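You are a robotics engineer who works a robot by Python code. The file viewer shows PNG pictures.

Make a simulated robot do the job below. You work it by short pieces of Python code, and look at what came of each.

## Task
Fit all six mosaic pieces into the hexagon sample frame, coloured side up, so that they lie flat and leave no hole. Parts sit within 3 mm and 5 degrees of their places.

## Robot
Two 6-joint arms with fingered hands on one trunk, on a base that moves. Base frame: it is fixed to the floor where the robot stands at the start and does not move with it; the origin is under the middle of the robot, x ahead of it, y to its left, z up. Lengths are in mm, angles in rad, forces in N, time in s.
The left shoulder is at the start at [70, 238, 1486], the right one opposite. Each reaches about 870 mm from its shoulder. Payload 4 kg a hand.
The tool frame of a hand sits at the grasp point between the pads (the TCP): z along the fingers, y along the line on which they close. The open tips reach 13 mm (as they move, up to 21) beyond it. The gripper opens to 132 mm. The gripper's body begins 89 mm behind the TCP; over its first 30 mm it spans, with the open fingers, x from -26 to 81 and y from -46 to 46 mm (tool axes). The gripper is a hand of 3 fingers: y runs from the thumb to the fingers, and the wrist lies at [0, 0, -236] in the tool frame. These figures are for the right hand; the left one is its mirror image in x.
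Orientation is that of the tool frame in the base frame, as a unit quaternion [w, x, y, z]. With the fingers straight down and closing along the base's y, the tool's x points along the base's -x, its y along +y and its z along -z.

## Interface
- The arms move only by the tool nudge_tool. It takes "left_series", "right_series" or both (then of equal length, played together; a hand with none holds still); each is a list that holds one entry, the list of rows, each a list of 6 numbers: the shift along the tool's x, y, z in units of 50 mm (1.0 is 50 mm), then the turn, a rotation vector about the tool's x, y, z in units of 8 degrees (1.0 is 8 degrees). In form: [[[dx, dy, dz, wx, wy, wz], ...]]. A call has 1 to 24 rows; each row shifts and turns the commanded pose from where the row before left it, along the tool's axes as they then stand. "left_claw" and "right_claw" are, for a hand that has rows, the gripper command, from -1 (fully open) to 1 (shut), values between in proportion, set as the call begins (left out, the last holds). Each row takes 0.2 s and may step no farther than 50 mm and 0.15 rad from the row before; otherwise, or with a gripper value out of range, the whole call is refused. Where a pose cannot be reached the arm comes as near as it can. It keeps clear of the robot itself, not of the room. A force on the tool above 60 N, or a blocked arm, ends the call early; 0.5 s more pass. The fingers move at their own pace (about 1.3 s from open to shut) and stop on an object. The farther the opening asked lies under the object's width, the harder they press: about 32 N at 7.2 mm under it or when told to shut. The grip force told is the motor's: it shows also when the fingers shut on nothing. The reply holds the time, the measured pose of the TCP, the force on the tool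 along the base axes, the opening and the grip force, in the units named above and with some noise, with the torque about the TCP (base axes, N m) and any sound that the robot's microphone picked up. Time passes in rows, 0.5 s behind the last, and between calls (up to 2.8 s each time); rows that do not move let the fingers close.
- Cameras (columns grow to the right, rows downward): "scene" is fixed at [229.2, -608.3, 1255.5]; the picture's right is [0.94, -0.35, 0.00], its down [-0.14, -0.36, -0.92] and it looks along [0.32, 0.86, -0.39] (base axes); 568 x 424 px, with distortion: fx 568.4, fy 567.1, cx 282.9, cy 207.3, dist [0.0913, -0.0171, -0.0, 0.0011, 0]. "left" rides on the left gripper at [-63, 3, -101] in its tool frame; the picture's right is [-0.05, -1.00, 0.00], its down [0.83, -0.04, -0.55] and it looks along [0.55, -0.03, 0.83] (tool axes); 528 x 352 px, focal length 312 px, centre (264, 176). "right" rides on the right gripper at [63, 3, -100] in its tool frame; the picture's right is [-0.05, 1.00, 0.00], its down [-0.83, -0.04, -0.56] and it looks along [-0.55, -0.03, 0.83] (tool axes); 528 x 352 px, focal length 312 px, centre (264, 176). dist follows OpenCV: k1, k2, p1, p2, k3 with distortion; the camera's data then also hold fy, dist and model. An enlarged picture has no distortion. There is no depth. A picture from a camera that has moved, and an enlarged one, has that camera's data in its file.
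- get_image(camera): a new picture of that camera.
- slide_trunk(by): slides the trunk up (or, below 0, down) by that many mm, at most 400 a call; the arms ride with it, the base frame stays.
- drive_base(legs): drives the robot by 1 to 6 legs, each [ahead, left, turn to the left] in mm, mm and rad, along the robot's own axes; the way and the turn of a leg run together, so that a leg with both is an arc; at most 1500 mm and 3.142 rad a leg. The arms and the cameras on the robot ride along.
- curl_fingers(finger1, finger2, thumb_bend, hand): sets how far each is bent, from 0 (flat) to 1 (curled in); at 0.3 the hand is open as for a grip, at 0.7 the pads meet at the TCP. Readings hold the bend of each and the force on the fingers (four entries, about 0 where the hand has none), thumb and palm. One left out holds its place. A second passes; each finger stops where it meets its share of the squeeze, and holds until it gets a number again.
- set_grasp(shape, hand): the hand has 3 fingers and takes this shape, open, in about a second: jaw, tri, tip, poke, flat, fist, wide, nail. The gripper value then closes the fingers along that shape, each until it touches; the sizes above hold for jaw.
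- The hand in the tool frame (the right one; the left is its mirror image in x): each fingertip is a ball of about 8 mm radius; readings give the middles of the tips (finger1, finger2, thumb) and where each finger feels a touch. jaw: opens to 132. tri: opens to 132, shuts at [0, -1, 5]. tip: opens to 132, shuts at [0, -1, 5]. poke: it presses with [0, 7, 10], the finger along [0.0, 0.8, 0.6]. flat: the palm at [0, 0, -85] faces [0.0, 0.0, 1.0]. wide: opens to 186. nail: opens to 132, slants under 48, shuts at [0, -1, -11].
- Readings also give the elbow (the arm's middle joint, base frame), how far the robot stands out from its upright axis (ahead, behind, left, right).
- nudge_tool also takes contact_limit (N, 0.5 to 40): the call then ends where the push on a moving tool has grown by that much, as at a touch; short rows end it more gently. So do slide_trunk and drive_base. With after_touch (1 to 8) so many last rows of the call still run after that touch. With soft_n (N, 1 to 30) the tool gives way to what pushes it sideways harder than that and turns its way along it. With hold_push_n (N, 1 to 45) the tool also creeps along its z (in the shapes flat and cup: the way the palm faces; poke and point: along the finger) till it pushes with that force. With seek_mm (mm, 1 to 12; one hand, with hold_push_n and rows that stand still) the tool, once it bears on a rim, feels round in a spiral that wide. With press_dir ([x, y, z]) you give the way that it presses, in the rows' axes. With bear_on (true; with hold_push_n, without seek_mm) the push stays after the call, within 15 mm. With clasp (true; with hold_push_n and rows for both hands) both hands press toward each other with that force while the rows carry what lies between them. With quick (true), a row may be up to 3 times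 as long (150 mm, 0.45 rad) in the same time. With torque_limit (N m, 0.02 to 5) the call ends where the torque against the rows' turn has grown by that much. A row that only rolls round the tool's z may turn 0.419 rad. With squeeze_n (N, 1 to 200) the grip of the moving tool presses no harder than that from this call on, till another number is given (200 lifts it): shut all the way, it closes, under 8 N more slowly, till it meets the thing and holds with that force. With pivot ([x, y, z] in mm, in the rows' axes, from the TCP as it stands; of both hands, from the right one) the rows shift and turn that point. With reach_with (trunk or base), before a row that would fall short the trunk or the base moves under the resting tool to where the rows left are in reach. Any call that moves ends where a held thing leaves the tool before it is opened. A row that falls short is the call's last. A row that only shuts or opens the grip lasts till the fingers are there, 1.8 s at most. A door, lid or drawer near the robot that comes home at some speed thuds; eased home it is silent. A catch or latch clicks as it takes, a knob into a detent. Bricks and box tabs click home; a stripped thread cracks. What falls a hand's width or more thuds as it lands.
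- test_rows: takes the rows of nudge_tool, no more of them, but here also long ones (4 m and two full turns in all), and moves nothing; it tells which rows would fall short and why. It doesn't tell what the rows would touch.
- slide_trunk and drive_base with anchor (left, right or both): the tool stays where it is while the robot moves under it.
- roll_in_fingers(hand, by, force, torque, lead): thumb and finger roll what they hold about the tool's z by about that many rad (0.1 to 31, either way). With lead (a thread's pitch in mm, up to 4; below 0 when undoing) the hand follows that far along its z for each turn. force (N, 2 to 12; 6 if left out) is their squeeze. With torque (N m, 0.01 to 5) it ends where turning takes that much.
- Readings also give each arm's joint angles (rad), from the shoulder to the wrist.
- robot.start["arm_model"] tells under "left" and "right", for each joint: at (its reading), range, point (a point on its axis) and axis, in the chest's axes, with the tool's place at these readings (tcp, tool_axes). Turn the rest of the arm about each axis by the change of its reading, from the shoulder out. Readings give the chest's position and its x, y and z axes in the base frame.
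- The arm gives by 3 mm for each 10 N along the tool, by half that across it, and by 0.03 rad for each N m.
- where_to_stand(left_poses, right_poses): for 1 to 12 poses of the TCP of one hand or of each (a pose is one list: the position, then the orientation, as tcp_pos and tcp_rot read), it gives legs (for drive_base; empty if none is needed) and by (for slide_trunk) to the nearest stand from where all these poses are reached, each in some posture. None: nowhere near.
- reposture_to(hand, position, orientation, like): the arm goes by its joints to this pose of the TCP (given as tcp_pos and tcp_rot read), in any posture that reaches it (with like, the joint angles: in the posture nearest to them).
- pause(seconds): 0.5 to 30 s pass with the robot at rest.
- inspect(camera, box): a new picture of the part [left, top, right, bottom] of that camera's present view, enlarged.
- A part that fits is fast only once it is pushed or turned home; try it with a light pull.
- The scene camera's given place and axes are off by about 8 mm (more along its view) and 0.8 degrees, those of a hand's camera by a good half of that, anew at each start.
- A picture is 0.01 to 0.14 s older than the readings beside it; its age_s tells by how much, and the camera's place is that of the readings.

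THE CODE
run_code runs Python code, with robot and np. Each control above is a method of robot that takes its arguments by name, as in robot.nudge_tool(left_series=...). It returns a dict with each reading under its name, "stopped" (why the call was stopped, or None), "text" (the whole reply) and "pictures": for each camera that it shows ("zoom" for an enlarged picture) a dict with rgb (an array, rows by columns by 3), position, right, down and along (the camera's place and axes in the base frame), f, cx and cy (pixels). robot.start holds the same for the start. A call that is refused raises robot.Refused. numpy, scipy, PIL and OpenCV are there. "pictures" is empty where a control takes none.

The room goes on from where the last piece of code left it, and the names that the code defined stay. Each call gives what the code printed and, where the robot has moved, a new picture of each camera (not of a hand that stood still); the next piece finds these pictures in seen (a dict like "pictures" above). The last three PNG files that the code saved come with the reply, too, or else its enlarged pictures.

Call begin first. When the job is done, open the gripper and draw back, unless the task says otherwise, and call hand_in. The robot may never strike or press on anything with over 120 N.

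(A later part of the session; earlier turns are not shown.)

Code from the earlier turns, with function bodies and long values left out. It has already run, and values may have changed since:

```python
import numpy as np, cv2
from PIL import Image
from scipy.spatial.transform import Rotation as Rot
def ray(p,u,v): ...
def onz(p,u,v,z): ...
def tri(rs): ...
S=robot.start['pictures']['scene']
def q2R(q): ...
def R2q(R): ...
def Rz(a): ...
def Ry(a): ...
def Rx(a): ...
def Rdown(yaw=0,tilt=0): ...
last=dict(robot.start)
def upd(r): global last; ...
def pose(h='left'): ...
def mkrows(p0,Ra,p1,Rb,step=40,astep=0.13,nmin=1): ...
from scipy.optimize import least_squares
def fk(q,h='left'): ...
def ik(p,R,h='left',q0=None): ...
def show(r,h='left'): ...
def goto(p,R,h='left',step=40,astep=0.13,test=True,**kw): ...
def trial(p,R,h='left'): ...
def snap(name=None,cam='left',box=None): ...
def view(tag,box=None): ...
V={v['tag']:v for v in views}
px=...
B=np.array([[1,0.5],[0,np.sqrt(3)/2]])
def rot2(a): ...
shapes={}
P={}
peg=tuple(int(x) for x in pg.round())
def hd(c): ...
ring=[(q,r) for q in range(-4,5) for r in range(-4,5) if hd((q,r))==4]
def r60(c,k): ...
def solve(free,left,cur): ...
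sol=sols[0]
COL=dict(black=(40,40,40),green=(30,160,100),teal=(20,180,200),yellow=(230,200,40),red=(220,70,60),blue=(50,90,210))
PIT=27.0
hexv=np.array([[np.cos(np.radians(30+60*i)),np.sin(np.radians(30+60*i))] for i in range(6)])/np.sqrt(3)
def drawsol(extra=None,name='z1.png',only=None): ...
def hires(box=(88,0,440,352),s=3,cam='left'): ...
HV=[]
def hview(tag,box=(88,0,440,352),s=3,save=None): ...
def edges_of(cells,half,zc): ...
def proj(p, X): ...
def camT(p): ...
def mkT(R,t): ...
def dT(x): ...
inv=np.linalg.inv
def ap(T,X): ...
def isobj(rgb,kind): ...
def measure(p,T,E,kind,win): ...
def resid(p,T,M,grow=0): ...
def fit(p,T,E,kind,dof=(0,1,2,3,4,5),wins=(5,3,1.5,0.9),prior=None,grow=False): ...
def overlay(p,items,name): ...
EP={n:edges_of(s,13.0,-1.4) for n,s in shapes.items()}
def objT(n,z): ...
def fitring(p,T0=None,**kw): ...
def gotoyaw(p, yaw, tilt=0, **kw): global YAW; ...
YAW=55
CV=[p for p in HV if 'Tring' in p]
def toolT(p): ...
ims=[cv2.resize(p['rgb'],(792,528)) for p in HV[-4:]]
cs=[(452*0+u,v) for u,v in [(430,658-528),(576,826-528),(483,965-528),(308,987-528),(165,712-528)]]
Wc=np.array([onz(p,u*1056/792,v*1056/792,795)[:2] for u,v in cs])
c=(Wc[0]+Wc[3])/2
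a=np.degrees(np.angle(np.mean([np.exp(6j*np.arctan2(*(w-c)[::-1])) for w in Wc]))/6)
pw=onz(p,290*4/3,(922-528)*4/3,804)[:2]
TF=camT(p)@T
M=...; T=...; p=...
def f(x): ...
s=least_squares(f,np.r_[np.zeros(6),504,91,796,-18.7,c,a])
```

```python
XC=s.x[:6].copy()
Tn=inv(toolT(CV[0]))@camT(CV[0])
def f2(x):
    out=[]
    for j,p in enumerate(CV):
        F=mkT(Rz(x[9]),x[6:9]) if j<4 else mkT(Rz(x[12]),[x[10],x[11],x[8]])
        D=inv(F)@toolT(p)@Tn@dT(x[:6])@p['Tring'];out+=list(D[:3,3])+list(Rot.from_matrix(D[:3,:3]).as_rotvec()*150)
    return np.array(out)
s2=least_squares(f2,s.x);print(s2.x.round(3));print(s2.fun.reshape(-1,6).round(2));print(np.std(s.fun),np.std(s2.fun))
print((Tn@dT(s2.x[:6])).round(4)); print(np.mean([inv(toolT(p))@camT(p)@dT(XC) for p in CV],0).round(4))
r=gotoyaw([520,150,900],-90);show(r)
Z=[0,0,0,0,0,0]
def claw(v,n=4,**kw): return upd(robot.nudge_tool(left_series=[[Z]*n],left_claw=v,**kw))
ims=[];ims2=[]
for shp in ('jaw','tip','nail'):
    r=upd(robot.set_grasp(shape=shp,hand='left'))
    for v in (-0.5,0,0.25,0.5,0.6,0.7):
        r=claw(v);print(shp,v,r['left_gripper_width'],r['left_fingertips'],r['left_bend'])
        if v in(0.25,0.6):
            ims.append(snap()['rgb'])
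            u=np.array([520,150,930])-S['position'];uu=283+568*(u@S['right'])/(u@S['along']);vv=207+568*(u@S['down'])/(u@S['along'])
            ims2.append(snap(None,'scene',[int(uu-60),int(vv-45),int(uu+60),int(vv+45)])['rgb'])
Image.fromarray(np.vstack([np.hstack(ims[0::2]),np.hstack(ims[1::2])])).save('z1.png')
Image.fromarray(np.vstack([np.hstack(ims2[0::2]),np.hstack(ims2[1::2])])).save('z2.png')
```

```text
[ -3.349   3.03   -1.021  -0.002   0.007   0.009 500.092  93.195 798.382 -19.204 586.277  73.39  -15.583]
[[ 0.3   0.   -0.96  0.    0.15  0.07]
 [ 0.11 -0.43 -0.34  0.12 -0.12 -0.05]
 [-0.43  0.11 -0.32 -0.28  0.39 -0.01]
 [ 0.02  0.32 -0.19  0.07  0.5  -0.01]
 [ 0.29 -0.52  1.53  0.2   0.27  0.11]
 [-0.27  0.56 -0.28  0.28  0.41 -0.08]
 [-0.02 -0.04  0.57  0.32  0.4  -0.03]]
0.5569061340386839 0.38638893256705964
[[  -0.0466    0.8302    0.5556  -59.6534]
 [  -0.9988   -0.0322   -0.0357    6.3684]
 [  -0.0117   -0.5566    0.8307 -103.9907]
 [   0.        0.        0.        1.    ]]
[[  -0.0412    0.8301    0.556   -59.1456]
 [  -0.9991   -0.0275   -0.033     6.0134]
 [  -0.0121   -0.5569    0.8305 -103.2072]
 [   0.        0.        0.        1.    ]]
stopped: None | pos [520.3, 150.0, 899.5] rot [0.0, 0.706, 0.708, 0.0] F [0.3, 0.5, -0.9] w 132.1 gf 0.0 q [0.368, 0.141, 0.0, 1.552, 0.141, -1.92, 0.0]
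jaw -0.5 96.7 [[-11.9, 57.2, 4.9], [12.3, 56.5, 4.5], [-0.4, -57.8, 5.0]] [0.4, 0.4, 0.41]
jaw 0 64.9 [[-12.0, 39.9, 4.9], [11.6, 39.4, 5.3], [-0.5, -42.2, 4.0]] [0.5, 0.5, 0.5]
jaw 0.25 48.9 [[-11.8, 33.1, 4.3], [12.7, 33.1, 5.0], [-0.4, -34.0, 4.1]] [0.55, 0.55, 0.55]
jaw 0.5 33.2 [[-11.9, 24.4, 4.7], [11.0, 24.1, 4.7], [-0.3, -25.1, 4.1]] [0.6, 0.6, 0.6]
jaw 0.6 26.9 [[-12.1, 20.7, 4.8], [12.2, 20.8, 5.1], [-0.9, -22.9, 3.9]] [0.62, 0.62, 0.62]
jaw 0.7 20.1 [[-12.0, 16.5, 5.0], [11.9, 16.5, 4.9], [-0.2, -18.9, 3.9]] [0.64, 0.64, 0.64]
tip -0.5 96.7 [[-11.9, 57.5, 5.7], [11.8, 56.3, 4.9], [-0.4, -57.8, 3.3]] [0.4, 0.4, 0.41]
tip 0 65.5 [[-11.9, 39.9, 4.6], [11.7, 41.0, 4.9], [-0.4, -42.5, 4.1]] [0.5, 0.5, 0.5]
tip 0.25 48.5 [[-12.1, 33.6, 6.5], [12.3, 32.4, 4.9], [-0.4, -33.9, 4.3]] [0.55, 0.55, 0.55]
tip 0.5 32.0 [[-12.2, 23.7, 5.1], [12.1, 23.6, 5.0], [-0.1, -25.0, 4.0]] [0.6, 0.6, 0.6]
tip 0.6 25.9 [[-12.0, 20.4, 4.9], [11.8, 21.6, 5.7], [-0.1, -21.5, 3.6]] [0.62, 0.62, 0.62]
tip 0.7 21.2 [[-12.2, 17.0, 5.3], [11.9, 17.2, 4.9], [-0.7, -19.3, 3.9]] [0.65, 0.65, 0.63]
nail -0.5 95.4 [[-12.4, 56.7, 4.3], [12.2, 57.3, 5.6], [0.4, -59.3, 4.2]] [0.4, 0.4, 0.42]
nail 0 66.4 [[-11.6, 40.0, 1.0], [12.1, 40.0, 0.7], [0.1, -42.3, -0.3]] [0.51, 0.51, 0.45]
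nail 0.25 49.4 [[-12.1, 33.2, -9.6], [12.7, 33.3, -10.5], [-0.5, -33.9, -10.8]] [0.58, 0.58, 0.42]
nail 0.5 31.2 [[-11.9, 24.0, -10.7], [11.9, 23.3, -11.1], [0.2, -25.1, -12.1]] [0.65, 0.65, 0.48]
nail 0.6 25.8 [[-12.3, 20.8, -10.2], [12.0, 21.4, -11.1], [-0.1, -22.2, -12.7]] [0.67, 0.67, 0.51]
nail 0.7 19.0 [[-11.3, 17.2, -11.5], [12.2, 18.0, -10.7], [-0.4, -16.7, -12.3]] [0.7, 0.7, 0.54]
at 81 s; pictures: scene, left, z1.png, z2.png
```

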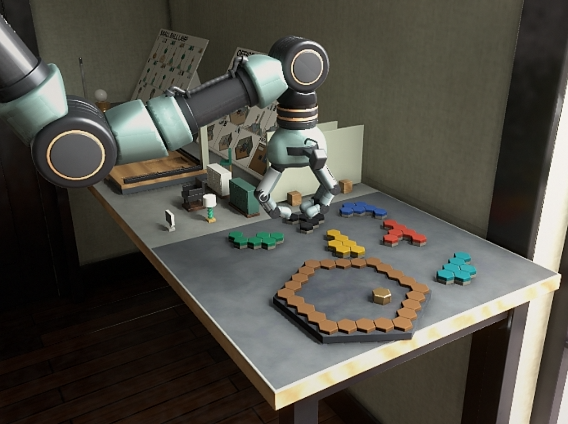

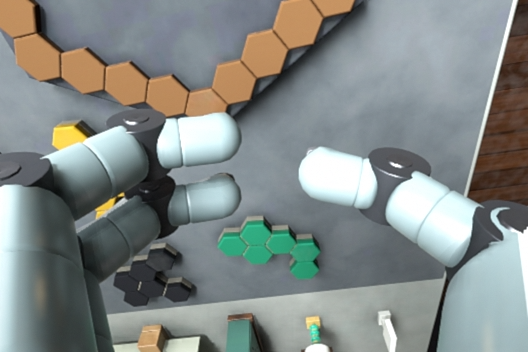

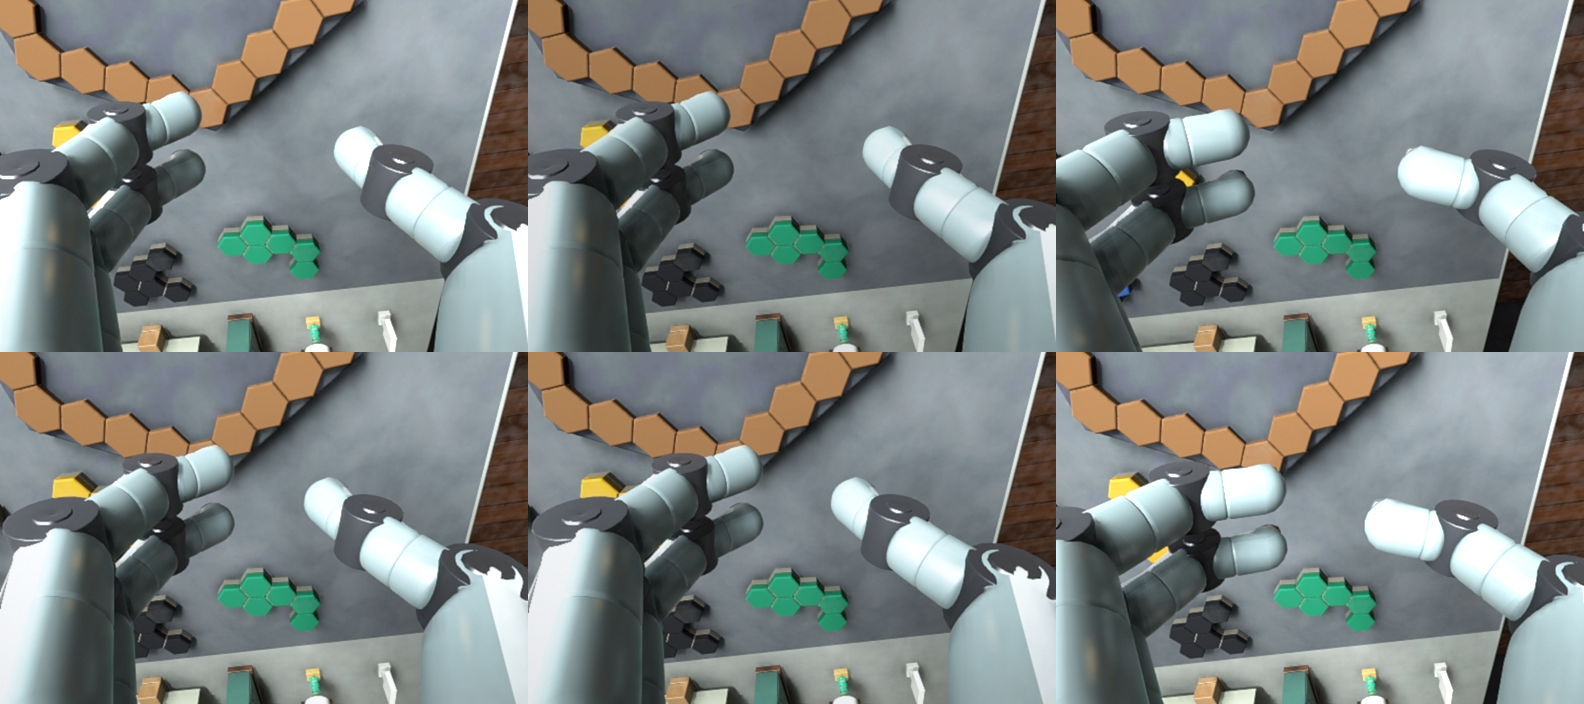

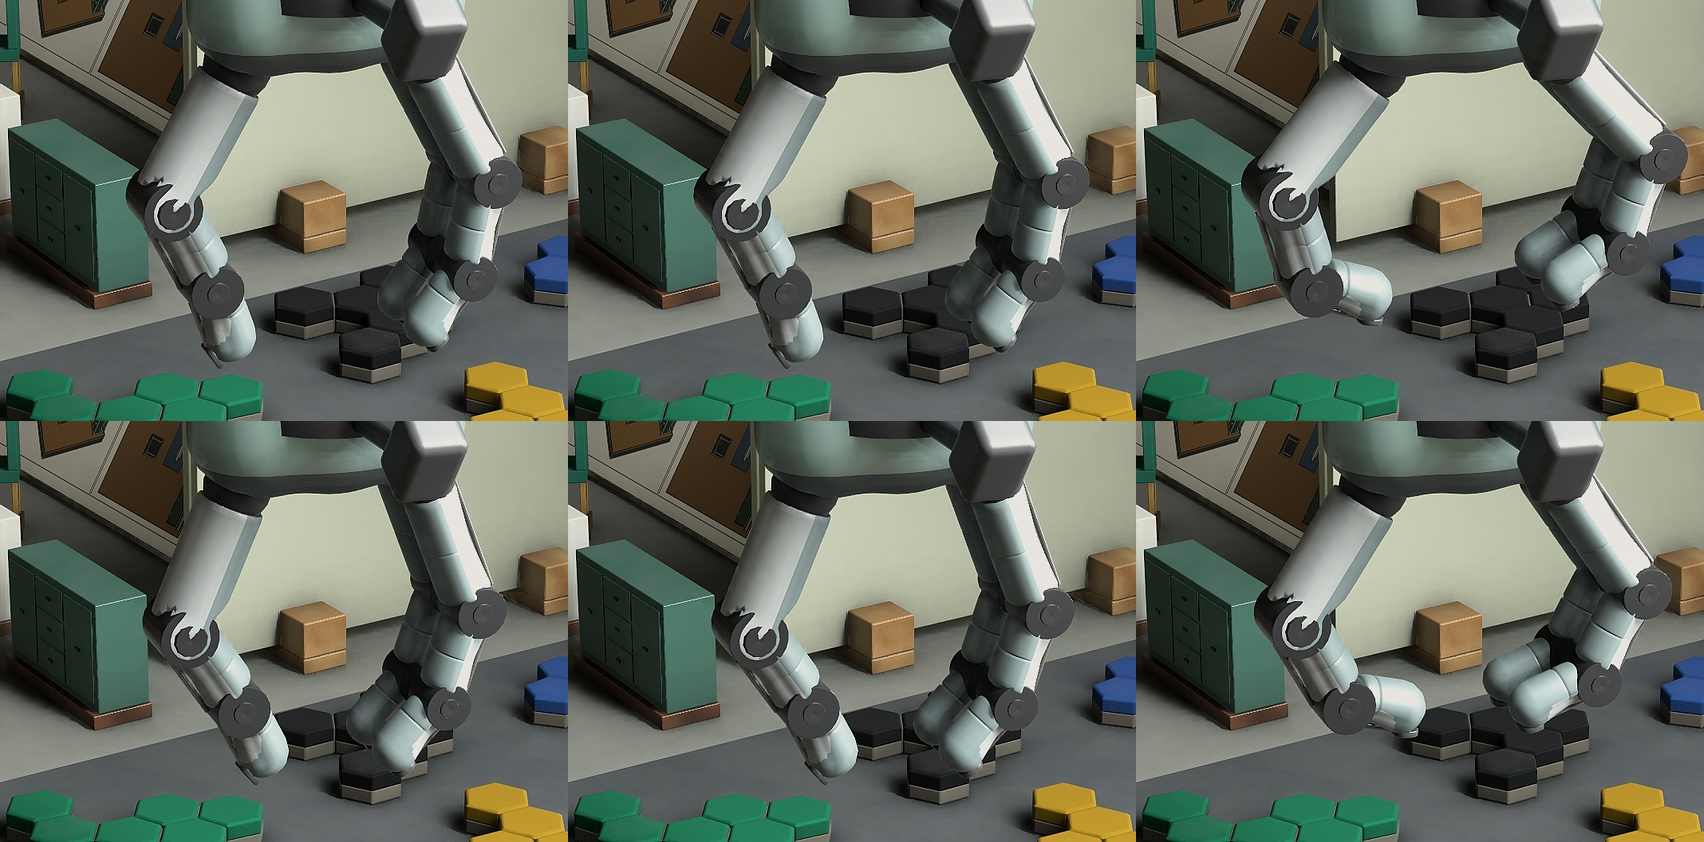

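```python
TC=Tn@dT(s2.x[:6]);TF=mkT(Rz(s2.x[12]),[s2.x[10],s2.x[11],s2.x[8]])
r=upd(robot.set_grasp(shape='jaw',hand='left'))
def polyd(pt,cells,half=13.0):
    best=(1e9,None)
    for c in cells:
        Vv=B@np.array(c)*PIT+hexv*2*half;A=Vv;Bv=np.roll(Vv,-1,0);d=Bv-A
        t=np.clip(((pt-A)*d).sum(1)/(d*d).sum(1),0,1);Q=A+t[:,None]*d;dd=np.linalg.norm(pt-Q,axis=1);i=dd.argmin()
        ins=np.all(d[:,0]*(pt-A)[:,1]-d[:,1]*(pt-A)[:,0]>0)
        if ins: return 0,None
        if dd[i]<best[0]: best=(dd[i],(pt-Q[i])/dd[i])
    return best
def close(start,dirv,cells):
    p=start.copy()
    for _ in range(60):
        d,n=polyd(p,cells)
        if d<8.02: return p,n
        p=p+dirv*(d-8)
        if np.linalg.norm(p-start)>200: return None,None
    return None,None
owner={c:n for n,(k,o,cs) in sol.items() for c in cs};owner[peg]='peg';owner.update({c:'ring' for c in ring})
GR={}
for n,(k,o,cs) in sol.items():
    com=np.mean([B@np.array(c)*PIT for c in cs],0);GR[n]=[]
    for th in range(0,360,30):
        ey=np.array([np.cos(np.radians(th)),np.sin(np.radians(th))]);ex=np.array([ey[1],-ey[0]])
        base=(B@np.array(cs[0])*PIT)@ex;stp=6.75 if th%60 else 23.383/4
        for j in range(-20,21):
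            x=base+j*stp
            if abs(x-com@ex)>13: continue
            c0=com+ex*(x-com@ex)
            f1,n1=close(c0+ex*12+ey*100,-ey,cs);f2_,n2=close(c0-ex*12+ey*100,-ey,cs);t,n3=close(c0-ey*100,ey,cs)
            if f1 is None or f2_ is None or t is None: continue
            asym=abs((f1-f2_)@ey);w=((f1+f2_)/2-t)@ey-16
            if asym>3 or w>120: continue
            need=[set(owner[c] for c in owner if owner[c]!=n and min(polyd(b,[c])[0],polyd(b+sg*ey*3,[c])[0])<8.5) for b,sg in((f1,1),(f2_,1),(t,-1))]
            tn=polyd(t+ex*1,cs)[0]<7.9 and polyd(t-ex*1,cs)[0]<7.9
            g=dict(th=th,c=((f1+f2_)/2+t)/2,w=w,dx=x-com@ex,dy=(com-((f1+f2_)/2+t)/2)@ey,need=need,balls=(f1,f2_,t),nx=[round(float(a@ex),2) for a in(n1,n2,n3)],tn=tn,asym=asym)
            GR[n].append(g)
    print(n)
    for i,g in enumerate(GR[n]): print('  ',i,g['th'],'w %.1f dx %.1f dy %.1f asym %.1f'%(g['w'],g['dx'],g['dy'],g['asym']),g['nx'],'notch' if g['tn'] else '',g['need'])
```

```text
{'yellow'}]
   9 240 w 78.6 dx -7.8 dy 5.2 asym 0.0 [0.56, -0.56, 0.0]  [{'ring'}, {'ring', 'red'}, {'yellow'}]
   10 270 w 70.1 dx -9.0 dy -3.2 asym 0.0 [-0.19, 0.19, 0.5]  [{'ring', 'red'}, {'ring', 'red'}, {'green'}]
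   11 270 w 62.0 dx -2.2 dy -4.7 asym 1.7 [0.5, 0.5, 0.9]  [{'ring', 'red'}, {'red'}, {'green'}]
   12 270 w 41.2 dx 4.5 dy -12.1 asym 0.0 [0.5, -0.5, 0.5] notch [{'ring'}, {'red'}, {'green'}]
   13 300 w 51.6 dx -7.8 dy -17.3 asym 0.0 [0.56, -0.56, -0.0]  [{'ring', 'red'}, {'red'}, {'green'}]
   14 330 w 87.9 dx 9.0 dy 3.5 asym 0.0 [0.5, -0.5, 0.5]  [{'red'}, {'red'}, {'ring'}]
green
   0 30 w 87.9 dx -11.2 dy -8.2 asym 0.0 [0.5, -0.5, -0.5]  [{'teal'}, {'ring'}, {'ring'}]
   1 60 w 105.6 dx 11.7 dy -1.6 asym 0.0 [0.56, -0.56, 0.0]  [{'ring', 'teal'}, {'ring'}, {'black'}]
   2 90 w 87.9 dx 4.5 dy 3.5 asym 0.0 [0.5, -0.5, 0.5]  [{'ring'}, {'ring'}, {'black'}]
   3 90 w 85.4 dx 11.2 dy -0.8 asym 1.7 [-0.5, -0.5, 0.9]  [{'ring'}, {'ring'}, {'black', 'red'}]
   4 150 w 53.3 dx -11.3 dy 0.1 asym 0.0 [-0.19, 0.19, 0.0]  [{'ring'}, {'ring'}, {'yellow', 'black'}]
   5 150 w 48.1 dx -4.5 dy 0.0 asym 1.7 [0.5, 0.5, 0.5]  [{'ring'}, {'ring'}, {'yellow', 'black'}]
   6 150 w 41.2 dx 2.2 dy -0.4 asym 0.0 [0.5, -0.5, 0.5]  [{'ring'}, {'ring'}, {'yellow', 'teal'}]
   7 150 w 38.7 dx 9.0 dy -4.7 asym 1.7 [-0.5, -0.5, 0.9]  [{'ring'}, {'ring'}, {'yellow', 'teal'}]
   8 210 w 85.4 dx -9.0 dy 3.1 asym 1.7 [0.5, 0.5, -0.9]  [{'black', 'ring'}, {'black'}, {'teal'}]
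   9 210 w 87.9 dx -2.2 dy 7.4 asym 0.0 [0.5, -0.5, -0.5]  [{'ring'}, {'black'}, {'teal'}]
   10 240 w 105.6 dx -11.7 dy 2.9 asym 0.0 [0.56, -0.56, 0.0]  [{'black', 'ring'}, {'black'}, {'ring'}]
   11 270 w 87.9 dx 9.0 dy -4.3 asym 0.0 [0.5, -0.5, 0.5]  [{'black'}, {'black'}, {'ring'}]
   12 330 w 41.2 dx 11.2 dy -0.4 asym 0.0 [0.5, -0.5, 0.5] notch [{'black'}, {'yellow'}, {'ring'}]
teal
   0 0 w 105.6 dx 7.8 dy 5.2 asym 0.0 [0.56, -0.56, 0.0]  [{'ring', 'blue'}, {'ring'}, {'green'}]
   1 30 w 87.9 dx -2.2 dy 7.4 asym 0.0 [0.5, -0.5, 0.5]  [{'ring'}, {'ring'}, {'yellow', 'green'}]
   2 30 w 85.4 dx 4.5 dy 3.1 asym 1.7 [-0.5, -0.5, 0.9]  [{'ring'}, {'ring'}, {'yellow', 'black', 'green'}]
   3 30 w 70.1 dx 11.3 dy -7.1 asym 0.0 [-0.19, 0.19, 0.5]  [{'ring'}, {'ring'}, {'yellow'}]
   4 60 w 51.6 dx 11.7 dy -10.6 asym 0.0 [0.56, -0.56, 0.0]  [{'ring'}, {'ring'}, {'yellow'}]
   5 90 w 41.2 dx -4.5 dy -4.3 asym 0.0 [0.5, -0.5, 0.5] notch [{'ring'}, {'ring'}, {'yellow'}]
   6 90 w 48.1 dx 2.2 dy -3.9 asym 1.7 [-0.5, -0.5, -0.5]  [{'ring'}, {'ring'}, {'yellow', 'blue'}]
   7 90 w 53.3 dx 9.0 dy -3.8 asym 0.0 [-0.19, 0.19, 0.0]  [{'ring'}, {'ring'}, {'yellow', 'blue'}]
   8 120 w 51.6 dx 3.9 dy -1.6 asym 0.0 [0.56, -0.56, 0.0]  [{'ring'}, {'ring', 'green'}, {'blue'}]
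   9 150 w 71.5 dx 4.5 dy 11.7 asym 1.7 [0.5, 0.5, -0.5]  [{'ring', 'green'}, {'green'}, {'ring', 'blue'}]
   10 150 w 71.1 dx 11.2 dy 14.5 asym 0.0 [0.5, -0.5, 0.0]  [{'ring'}, {'green'}, {'ring', 'blue'}]
   11 180 w 105.6 dx -7.8 dy -3.8 asym 0.0 [0.56, -0.56, 0.0]  [{'ring', 'green'}, {'green'}, {'ring'}]
   12 270 w 41.2 dx -9.0 dy 3.5 asym 0.0 [0.5, -0.5, 0.5] notch [{'yellow'}, {'blue'}, {'ring'}]
   13 270 w 48.1 dx -2.3 dy 3.9 asym 1.7 [-0.5, -0.5, -0.5]  [{'yellow'}, {'yellow', 'blue'}, {'ring'}]
   14 270 w 53.3 dx 4.5 dy 4.0 asym 0.0 [-0.19, 0.19, -0.0]  [{'yellow'}, {'yellow', 'blue'}, {'ring'}]
   15 270 w 48.1 dx 11.2 dy 3.9 asym 1.7 [0.5, 0.5, 0.5]  [{'yellow'}, {'yellow'}, {'ring'}]
   16 330 w 71.1 dx -11.2 dy -8.9 asym 0.0 [0.5, -0.5, 0.0]  [{'blue'}, {'ring'}, {'ring', 'green'}]
yellow
   0 0 w 51.6 dx -3.9 dy -1.6 asym 0.0 [0.56, -0.56, 0.0]  [{'peg', 'blue'}, {'blue'}, {'black'}]
   1 30 w 53.3 dx -9.0 dy -3.8 asym 0.0 [-0.19, 0.19, -0.0]  [{'blue'}, {'teal', 'blue'}, {'black', 'red'}]
   2 30 w 48.1 dx -2.3 dy -3.9 asym 1.7 [0.5, 0.5, 0.5]  [{'blue'}, {'blue'}, {'black', 'red'}]
   3 30 w 41.2 dx 4.5 dy -4.3 asym 0.0 [0.5, -0.5, 0.5] notch [{'blue'}, {'blue'}, {'red'}]
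   4 60 w 51.6 dx -11.7 dy -10.6 asym 0.0 [0.56, -0.56, -0.0]  [{'teal', 'blue'}, {'teal'}, {'red'}]
   5 90 w 70.1 dx -11.2 dy -7.1 asym 0.0 [-0.19, 0.19, -0.5]  [{'teal'}, {'green', 'teal'}, {'red'}]
   6 90 w 85.4 dx -4.5 dy 3.1 asym 1.7 [0.5, 0.5, -0.9]  [{'teal'}, {'teal'}, {'red'}]
   7 90 w 87.9 dx 2.3 dy 7.4 asym 0.0 [0.5, -0.5, -0.5]  [{'teal'}, {'teal'}, {'red'}]
   8 120 w 105.6 dx -7.8 dy 5.2 asym 0.0 [0.56, -0.56, -0.0]  [{'green', 'teal'}, {'green', 'teal'}, {'red'}]
   9 150 w 71.1 dx 11.2 dy -8.9 asym 0.0 [0.5, -0.5, 0.0]  [{'teal'}, {'green'}, {'peg', 'blue'}]
   10 210 w 48.1 dx -11.2 dy 3.9 asym 1.7 [-0.5, -0.5, -0.5]  [{'red'}, {'red'}, {'blue'}]
   11 210 w 53.3 dx -4.5 dy 4.0 asym 0.0 [-0.19, 0.19, 0.0]  [{'black', 'red'}, {'black', 'red'}, {'blue'}]
   12 210 w 48.1 dx 2.3 dy 3.9 asym 1.7 [0.5, 0.5, 0.5]  [{'black', 'red'}, {'red'}, {'blue'}]
   13 210 w 41.2 dx 9.0 dy 3.5 asym 0.0 [0.5, -0.5, -0.5] notch [{'black'}, {'red'}, {'blue'}]
   14 300 w 105.6 dx 7.8 dy -3.8 asym 0.0 [0.56, -0.56, -0.0]  [{'ring', 'red'}, {'ring', 'red', 'blue'}, {'teal'}]
   15 330 w 71.1 dx -11.3 dy 14.5 asym 0.0 [0.5, -0.5, -0.0]  [{'peg'}, {'blue'}, {'green', 'teal'}]
   16 330 w 71.5 dx -4.5 dy 11.7 asym 1.7 [-0.5, -0.5, 0.5]  [{'peg'}, {'peg', 'blue'}, {'green', 'teal'}]
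red
   0 0 w 105.6 dx 11.7 dy -1.6 asym 0.0 [0.56, -0.56, 0.0]  [{'ring'}, {'ring', 'blue'}, {'ring'}]
   1 30 w 71.1 dx -9.0 dy 18.4 asym 0.0 [0.5, -0.5, -0.0]  [{'yellow'}, {'yellow'}, {'ring'}]
   2 30 w 71.5 dx -2.3 dy 15.6 asym 1.7 [-0.5, -0.5, 0.5]  [{'yellow'}, {'yellow'}, {'ring'}]
   3 90 w 71.1 dx -11.2 dy -8.9 asym 0.0 [0.5, -0.5, 0.0]  [{'yellow'}, {'black'}, {'ring'}]
   4 120 w 78.6 dx 7.8 dy -8.3 asym 0.0 [0.56, -0.56, 0.0]  [{'yellow', 'black'}, {'black', 'green'}, {'ring'}]
   5 150 w 86.2 dx -2.2 dy 8.2 asym 0.0 [-0.5, 0.5, -0.5]  [{'black'}, {'black'}, {'ring'}]
   6 180 w 105.6 dx -11.7 dy 2.9 asym 0.0 [0.56, -0.56, 0.0]  [{'black', 'ring'}, {'ring'}, {'ring'}]
   7 210 w 71.1 dx 9.0 dy -12.7 asym 0.0 [0.5, -0.5, -0.0]  [{'ring'}, {'ring'}, {'yellow', 'peg'}]
   8 270 w 62.0 dx -9.0 dy 7.0 asym 1.7 [-0.5, -0.5, -0.9]  [{'ring'}, {'ring'}, {'yellow'}]
   9 270 w 70.1 dx -2.3 dy 8.5 asym 0.0 [-0.19, 0.19, -0.5]  [{'ring'}, {'ring'}, {'yellow'}]
   10 270 w 71.5 dx 4.5 dy 11.7 asym 1.7 [0.5, 0.5, -0.5]  [{'ring'}, {'ring'}, {'yellow', 'black'}]
   11 270 w 71.1 dx 11.2 dy 14.5 asym 0.0 [0.5, -0.5, -0.0]  [{'ring'}, {'ring'}, {'yellow', 'black'}]
   12 330 w 87.9 dx -11.3 dy -8.2 asym 0.0 [0.5, -0.5, 0.5]  [{'ring'}, {'ring'}, {'black'}]
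blue
   0 0 w 51.6 dx -3.9 dy -6.1 asym 0.0 [0.56, -0.56, 0.0]  [{'ring'}, {'ring'}, {'yellow'}]
   1 30 w 53.3 dx -6.7 dy -7.7 asym 0.0 [-0.19, 0.19, 0.0]  [{'ring'}, {'ring'}, {'yellow', 'peg'}]
   2 30 w 48.1 dx 0.0 dy -7.8 asym 1.7 [0.5, 0.5, 0.5]  [{'ring'}, {'ring'}, {'yellow', 'peg'}]
   3 30 w 41.2 dx 6.8 dy -8.2 asym 0.0 [0.5, -0.5, -0.5] notch [{'ring'}, {'ring'}, {'peg'}]
   4 60 w 51.6 dx -7.8 dy -12.8 asym 0.0 [0.56, -0.56, -0.0]  [{'ring'}, {'ring', 'teal'}, {'peg'}]
   5 90 w 100.0 dx -6.8 dy 7.9 asym 0.0 [-0.19, 0.19, -0.0]  [{'ring', 'teal'}, {'teal'}, {'ring', 'red'}]
   6 90 w 94.9 dx 0.0 dy 7.8 asym 1.7 [0.5, 0.5, 0.5]  [{'ring', 'teal'}, {'teal'}, {'ring', 'red'}]
   7 90 w 87.9 dx 6.8 dy 7.4 asym 0.0 [0.5, -0.5, 0.5]  [{'ring'}, {'teal'}, {'ring'}]
   8 120 w 78.6 dx -3.9 dy -6.1 asym 0.0 [0.56, -0.56, 0.0]  [{'teal'}, {'yellow', 'teal'}, {'ring'}]
   9 210 w 48.1 dx 0.0 dy 7.8 asym 1.7 [0.5, 0.5, 0.5]  [{'yellow', 'peg'}, {'peg'}, {'ring'}]
   10 210 w 41.2 dx 6.8 dy 7.4 asym 0.0 [0.5, -0.5, -0.5] notch [{'yellow'}, {'peg'}, {'ring'}]
   11 270 w 87.9 dx 6.7 dy -8.2 asym 0.0 [0.5, -0.5, 0.5] notch [{'red'}, {'ring'}, {'teal'}]
   12 330 w 71.5 dx -6.8 dy 7.8 asym 1.7 [-0.5, -0.5, 0.5]  [{'ring'}, {'ring'}, {'yellow', 'teal'}]
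   13 330 w 70.1 dx -0.0 dy 4.6 asym 0.0 [-0.19, 0.19, 0.5]  [{'ring'}, {'ring'}, {'yellow'}]
   14 330 w 62.0 dx 6.7 dy 3.1 asym 1.7 [0.5, 0.5, 0.9]  [{'ring'}, {'ring'}, {'yellow'}]
at 82 s; pictures: scene, left
```

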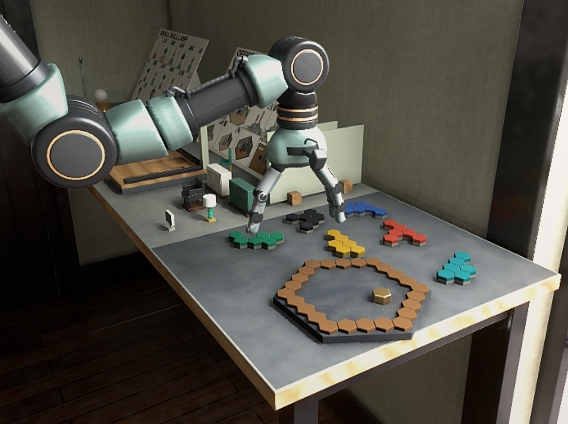

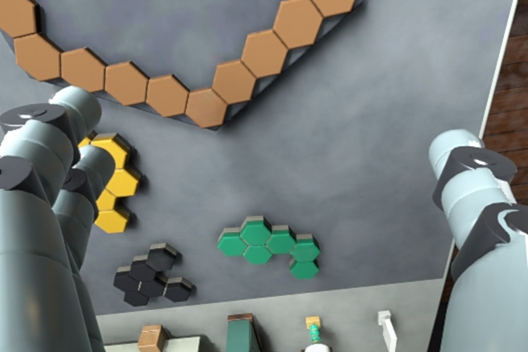

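```python
for i,g in enumerate(GR['black']): print('  ',i,g['th'],'w %.1f dx %.1f dy %.1f asym %.1f'%(g['w'],g['dx'],g['dy'],g['asym']),g['nx'],'notch' if g['tn'] else '',g['need'])
def ex(im,T):
    for n,i in CH.items():
        for b in GR[n][i]['balls']: cv2.circle(im,T(b),24,COL[n],-1);cv2.circle(im,T(b),24,(255,255,255),2)
CH=dict(teal=5,blue=0,red=9,green=6,yellow=3,black=12)
P['frame']['a']=-15.6
drawsol(ex)
```

```text
0 0 w 65.5 dx -0.0 dy -1.8 asym 0.0 [-0.48, 0.48, 0.0]  [{'yellow', 'red'}, {'yellow', 'red'}, {'ring'}]
   1 30 w 71.1 dx -9.0 dy -5.0 asym 0.0 [0.5, -0.5, -0.0]  [{'yellow'}, {'yellow'}, {'ring'}]
   2 60 w 78.6 dx 7.8 dy -3.8 asym 0.0 [0.56, -0.56, 0.0]  [{'yellow'}, {'yellow', 'green', 'teal'}, {'ring'}]
   3 90 w 69.4 dx -4.5 dy 3.7 asym 0.0 [-0.5, 0.5, -0.0]  [{'green'}, {'green'}, {'ring', 'red'}]
   4 150 w 87.9 dx 4.5 dy -4.3 asym 0.0 [0.5, -0.5, 0.5]  [{'ring'}, {'ring'}, {'red'}]
   5 210 w 62.0 dx -11.2 dy 3.1 asym 1.7 [-0.5, -0.5, -0.9]  [{'ring'}, {'ring'}, {'yellow', 'red'}]
   6 210 w 70.1 dx -4.5 dy 4.6 asym 0.0 [-0.19, 0.19, -0.5]  [{'ring'}, {'ring'}, {'yellow', 'red'}]
   7 210 w 71.5 dx 2.2 dy 7.8 asym 1.7 [0.5, 0.5, -0.5]  [{'ring'}, {'ring'}, {'yellow'}]
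   8 210 w 71.1 dx 9.0 dy 10.6 asym 0.0 [0.5, -0.5, 0.0]  [{'ring'}, {'ring'}, {'yellow'}]
   9 240 w 78.6 dx -7.8 dy 5.2 asym 0.0 [0.56, -0.56, 0.0]  [{'ring'}, {'ring', 'red'}, {'yellow'}]
   10 270 w 70.1 dx -9.0 dy -3.2 asym 0.0 [-0.19, 0.19, 0.5]  [{'ring', 'red'}, {'ring', 'red'}, {'green'}]
   11 270 w 62.0 dx -2.2 dy -4.7 asym 1.7 [0.5, 0.5, 0.9]  [{'ring', 'red'}, {'red'}, {'green'}]
   12 270 w 41.2 dx 4.5 dy -12.1 asym 0.0 [0.5, -0.5, 0.5] notch [{'ring'}, {'red'}, {'green'}]
   13 300 w 51.6 dx -7.8 dy -17.3 asym 0.0 [0.56, -0.56, -0.0]  [{'ring', 'red'}, {'red'}, {'green'}]
   14 330 w 87.9 dx 9.0 dy 3.5 asym 0.0 [0.5, -0.5, 0.5]  [{'red'}, {'red'}, {'ring'}]
at 82 s; pictures: z1.png
```

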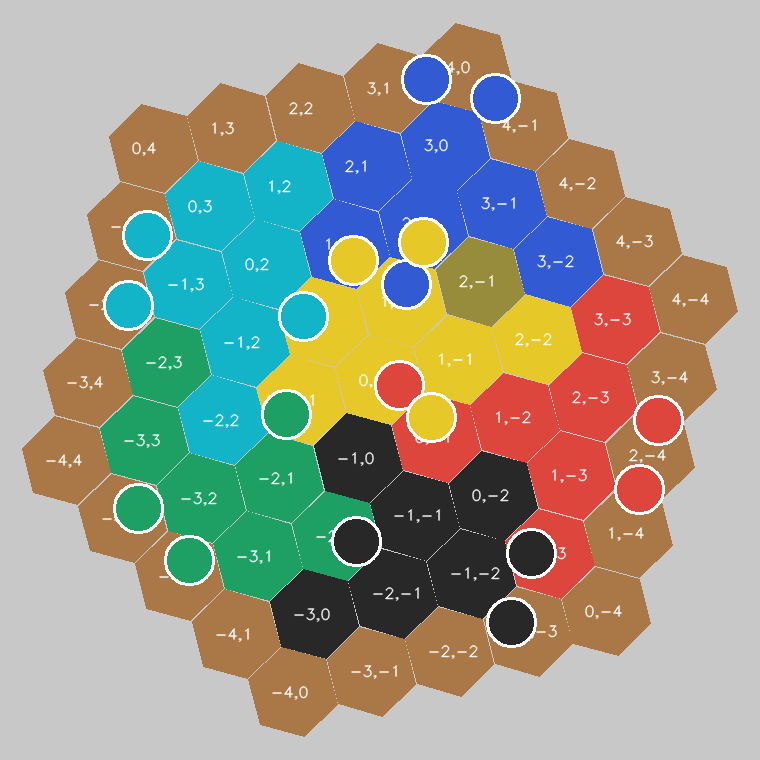

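```python
CH=dict(green=12,teal=12,black=9,red=0,blue=0,yellow=3)
def slotT(n):  # piece (top face, shape coords) in frame coords; z=0 is ring top
    k,o,cs=sol[n];return mkT(Rz(60*k),np.r_[B@np.array(o)*PIT,0])
def graspT(n):  # tool in piece coords, TCP at top-face level
    g=GR[n][CH[n]];return inv(slotT(n))@mkT(Rdown(g['th']-90),np.r_[g['c'],0])
def yawof(T): return np.degrees(np.arctan2(T[1,1],T[0,1]))-90
def wrapyaw(y): return (y+265)%360-265
def flat(T,z=None):
    t=T[:3,3].copy()
    if z is not None: t[2]=z
    return mkT(Rz(np.degrees(np.arctan2(T[1,0],T[0,0]))),t)
def camW(p): return toolT(p)@TC
def eul(T): return Rot.from_matrix(T[:3,:3]).as_euler('zyx',degrees=True).round(2)
def cw(w): return float(np.clip(1-w/65.5,-1,1))
PW={}
for n in shapes:
    v=V[px[n][0]];v=dict(v)
    W=np.array([(lambda o,d:o+d*(794-o[2])/d[2])(camW(v)[:3,3],camW(v)[:3,:3]@np.array([(u+.5-264)/312,(w+.5-176)/312,1]))[:2] for u,w in px[n][1]])
    A=np.array([B@np.array(c)*PIT for c in shapes[n]]);a0=A-A.mean(0);w0=W-W.mean(0)
    a=np.degrees(np.arctan2((a0[:,0]*w0[:,1]-a0[:,1]*w0[:,0]).sum(),(a0*w0).sum()))
    PW[n]=mkT(Rz(a),np.r_[W.mean(0)-rot2(a)@A.mean(0),794]);G=PW[n]@graspT(n);Gp=TF@slotT(n)@graspT(n)
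    print(n,round(a,1),'pick',G[:3,3].round(1),wrapyaw(yawof(G)).round(1),'place',Gp[:3,3].round(1),wrapyaw(yawof(Gp)).round(1))
def fitpiece(p,n,T0=None,wins=(5,3,1.5,0.9),**kw):
    T0=inv(camW(p))@PW[n] if T0 is None else T0
    T,M,i=fit(p,T0,EP[n],n,dof=(0,1,5),wins=wins[:2])
    T,M,i=fit(p,T,EP[n],n,wins=wins[1:],**kw)
    Tw=camW(p)@T;print(n,i,Tw[:3,3].round(2),eul(Tw));return T,M,i
EP={n:edges_of(s,13.2,-1.4) for n,s in shapes.items()}
n='green';G=PW[n]@graspT(n)
r=gotoyaw([G[0,3],G[1,3],850],wrapyaw(yawof(G)),left_claw=cw(90));show(r)
p=hview('g0',(88,0,440,234),3);T,M,i=fitpiece(p,n);overlay(p,[(T,shapes[n],13,-1.4,M,(255,255,0)),(T,shapes[n],13,-14,None,(255,0,0))],'z1.png')
```

```text
black -18.7 pick [626.4 378.2 794. ] -108.7 place [541.5  62.2 798.4] -225.6
yellow -21.7 pick [642.3 242.8 794. ] -261.7 place [601.4  63.3 798.4] -75.6
green -23.9 pick [513.3 312.1 794. ] -23.9 place [545.7 114.8 798.4] -135.6
blue -8.2 pick [752.7 384.8 794. ] -38.2 place [650.6  55.4 798.4] -105.6
red -18.4 pick [780.2 247.2 794. ] 11.6 place [566.8   6.  798.4] -105.6
teal -25.6 pick [780.6  81.  794. ] 34.4 place [627.9 122.  798.4] -195.6
stopped: None | pos [513.9, 312.3, 849.1] rot [-0.002, 0.207, 0.978, 0.0] F [0.1, -0.3, 0.3] w 89.7 gf 0.1 q [0.377, 0.487, 0.0, 1.236, 0.45, -1.651, 0.998]
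green {'n': 26, 'mad': 0.023, 'inl': 26, 'g': 0.0} [544.55 311.72 791.93] [-24.07   0.06   0.37]
at 85 s; pictures: scene, left, z1.png
```

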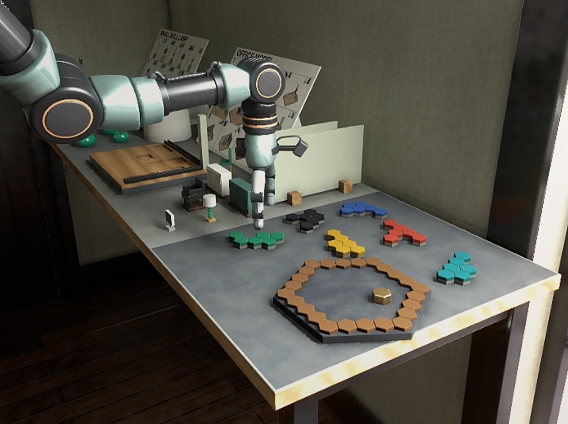

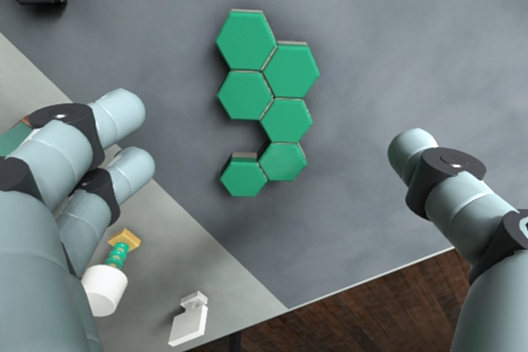

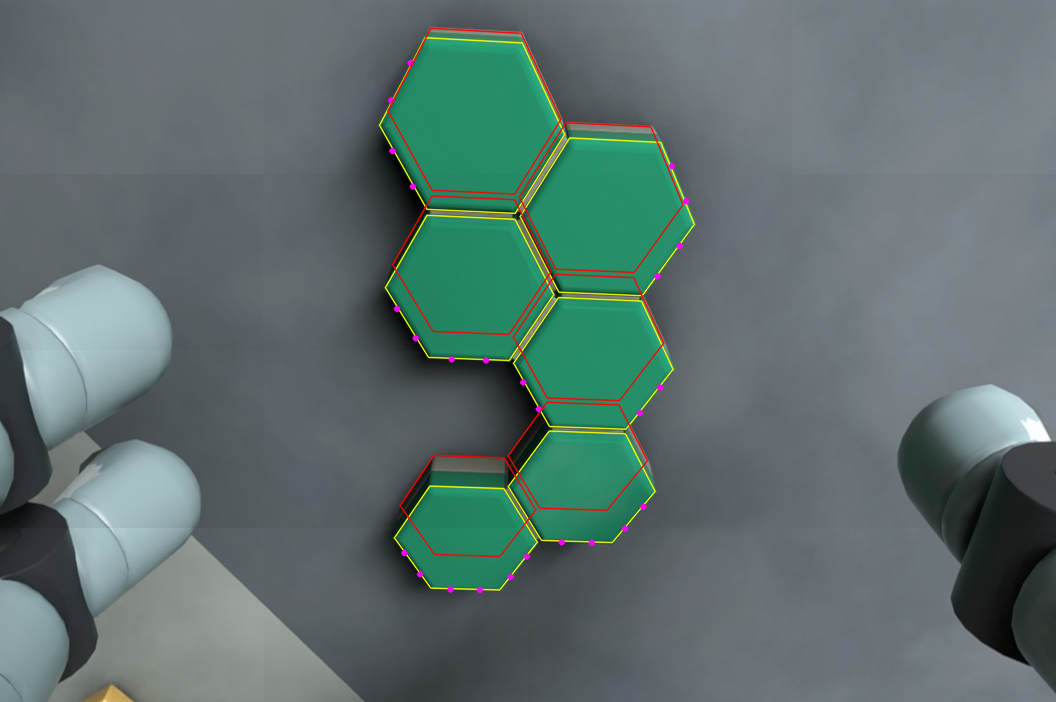

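```python
def rel(dp=(0,0,0),R=None,nmin=1,step=40,tail=0,**kw):
    p0,Ra=pose();rows=mkrows(p0,Ra,p0+np.array(dp,float),Ra if R is None else R,step,0.13,nmin)+[Z]*tail
    return upd(robot.nudge_tool(left_series=[rows],**kw))
PW[n]=flat(camW(p)@T);G=PW[n]@graspT(n)
r=goto([G[0,3],G[1,3],818],G[:3,:3],left_claw=cw(GR[n][CH[n]]['w']+20));show(r)
p=hview('g1',(88,0,440,234),3);T,M,i=fitpiece(p,n);print('tool in piece',(inv(TC@T))[:3,3].round(2),'want',graspT(n)[:3,3].round(2))
overlay(p,[(T,shapes[n],13,-1.4,M,(255,255,0)),(T,shapes[n],13,-14,None,(255,0,0))],'z1.png')
# fingertip balls as the calibration predicts them
im=np.array(Image.open('z1.png'))
for ft in last['left_fingertips']:
    X=ap(inv(TC),np.array(ft));uv=proj(p,X);cv2.circle(im,(int(uv[0]),int(uv[1])),int(8*p['f']/X[2]),(255,0,0),1,cv2.LINE_AA)
Image.fromarray(im).save('z1.png')
```

```text
stopped: None | pos [515.7, 309.8, 819.8] rot [0.002, 0.209, 0.978, -0.003] F [-0.3, 0.5, -0.6] w 66.7 gf 4.5 q [0.384, 0.457, 0.0, 1.138, 0.428, -1.559, 0.967]
green {'n': 24, 'mad': 0.019, 'inl': 24, 'g': 0.0} [544.72 309.96 794.56] [-24.31   0.09   0.18]
tool in piece [-26.66 -11.8   25.19] want [-27.   -11.26   0.  ]
at 86 s; pictures: scene, left, z1.png
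```

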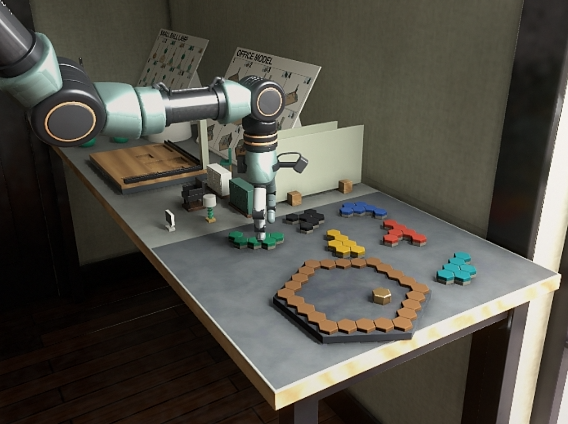

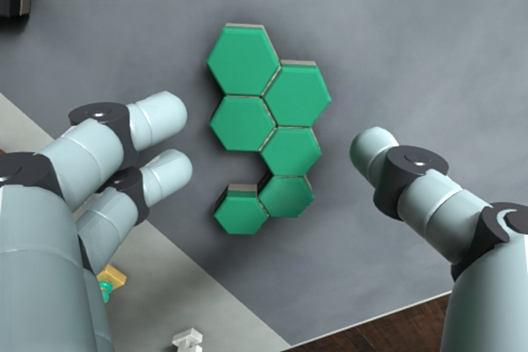

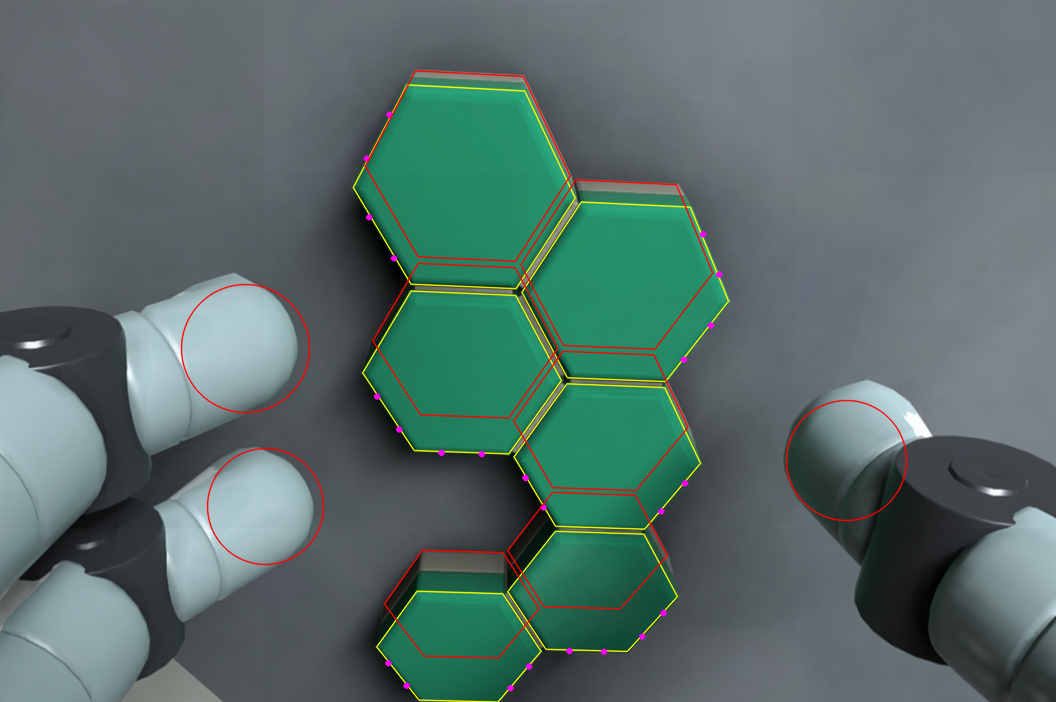

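```python
def mv(D,step=40,nmin=1,tail=0,**kw):  # D: wanted tool pose in the present tool frame
    rows=mkrows(np.zeros(3),np.eye(3),D[:3,3],D[:3,:3],step,0.13,nmin)+[Z]*tail
    r=upd(robot.nudge_tool(left_series=[rows],**kw))
    for l in r['text'].split('\n'):
        if 'sound' in l or 'heard' in l or 'micro' in l: print('  !',l)
    return r
def up(z): return mkT(np.eye(3),[0,0,z])
def dz(z): return mkT(np.eye(3),[0,0,z])   # along tool z (down)
Tp=TC@T
r=mv(Tp@up(6)@graspT(n));show(r)
r=mv(dz(10),step=0.8,contact_limit=2.5);show(r);print(r['text'])
p=hview('g2',(88,20,440,254),3);T,M,i=fitpiece(p,n,T0=None);print('tool in piece',(inv(TC@T))[:3,3].round(2),last['left_mean force'])
overlay(p,[(T,shapes[n],13,-1.4,M,(255,255,0)),(T,shapes[n],13,-14,None,(255,0,0))],'z1.png')
def sc(X,name,hw=48):
    u=np.array(X)-S['position'];uu=283+568*(u@S['right'])/(u@S['along']);vv=207+568*(u@S['down'])/(u@S['along'])
    return snap(name,'scene',[int(uu-hw),int(vv-hw*.75),int(uu+hw),int(vv+hw*.75)])
_=sc(pose()[0],'z2.png')
```

```text
stopped: None | pos [515.8, 312.7, 799.3] rot [-0.003, 0.212, 0.977, 0.004] F [0.3, 0.5, -0.3] w 60.7 gf 0.0 q [0.4, 0.433, 0.0, 1.059, 0.391, -1.501, 0.937]
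stopped: stopped in row 10 (left hand): the force on the tool changed by as much as was asked; the commanded pose now lies on the row's line, as far along as the tool got | pos [514.0, 314.3, 794.2] rot [-0.003, 0.212, 0.977, 0.003] F [0.5, 0.3, 0.5] w 61.4 gf 0.1 q [0.4, 0.433, 0.0, 1.042, 0.391, -1.485, 0.93]
time: 89.8
left_tcp_pos: [514.0, 314.3, 794.2]
left_tcp_rot: [-0.003, 0.212, 0.977, 0.003]
left_contact_force: [0.5, 0.3, 0.5]
left_ft_torque: [0.0, 0.02, -0.02]
left_gripper_width: 61.4
left_grasp_force: 0.1
left_shape: jaw
left_bend: [0.52, 0.52, 0.51]
left_finger forces: [0.0, 0.0, 0.0, 0.0, 0.3, 0.0]
left_fingertips: [[-12.0, 37.9, 5.2], [11.3, 37.9, 5.2], [0.1, -40.2, 3.9]]
left_touch: [-, -, [-5.7, -44.0, 14.3]]
left_joint angles: [0.4, 0.433, 0.0, 1.042, 0.391, -1.485, 0.93]
left_elbow: [210.2, 233.5, 1085.0]
right_tcp_pos: [199.7, -496.0, 736.3]
right_tcp_rot: [0.0, 0.0, 1.0, 0.0]
right_contact_force: [-0.7, 0.4, 0.4]
right_ft_torque: [-0.02, 0.0, 0.0]
right_gripper_width: 132.1
right_grasp_force: 0.1
right_shape: jaw
right_bend: [0.3, 0.3, 0.3]
right_finger forces: [0.0, 0.0, 0.0, 0.0, 0.1, 0.0]
right_fingertips: [[12.1, 73.8, 5.3], [-12.5, 74.1, 5.8], [-0.9, -74.9, 3.9]]
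right_joint angles: [-0.693, 0.539, 0.0, 1.937, 0.436, -1.203, -1.372]
right_elbow: [-84.7, -540.7, 1111.0]
left joints allow a turn about the tool's z of: [3.84, -1.92]
trunk travel left (down, up): [-788.0, 152.0]
robot x, y, heading: [2.8, -137.2, -0.001]
stands out: [600.0, 235.0, 523.0, 472.0]
chest position: [2.0, -137.2, 1342.3]
chest axes: [[1.0, 0.0, -0.0013], [0.0, 1.0, -0.0001], [0.0013, 0.0001, 1.0]]
stopped in row 10 (left hand): the force on the tool changed by as much as was asked; the commanded pose now lies on the row's line, as far along as the tool got
green {'n': 18, 'mad': 0.024, 'inl': 18, 'g': 0.0} [544.04 311.72 795.15] [-24.09   0.2    0.3 ]
tool in piece [-28.61 -10.08  -1.07] [0.24, -0.02, 0.37]
at 90 s; pictures: scene, left, z1.png, z2.png
```

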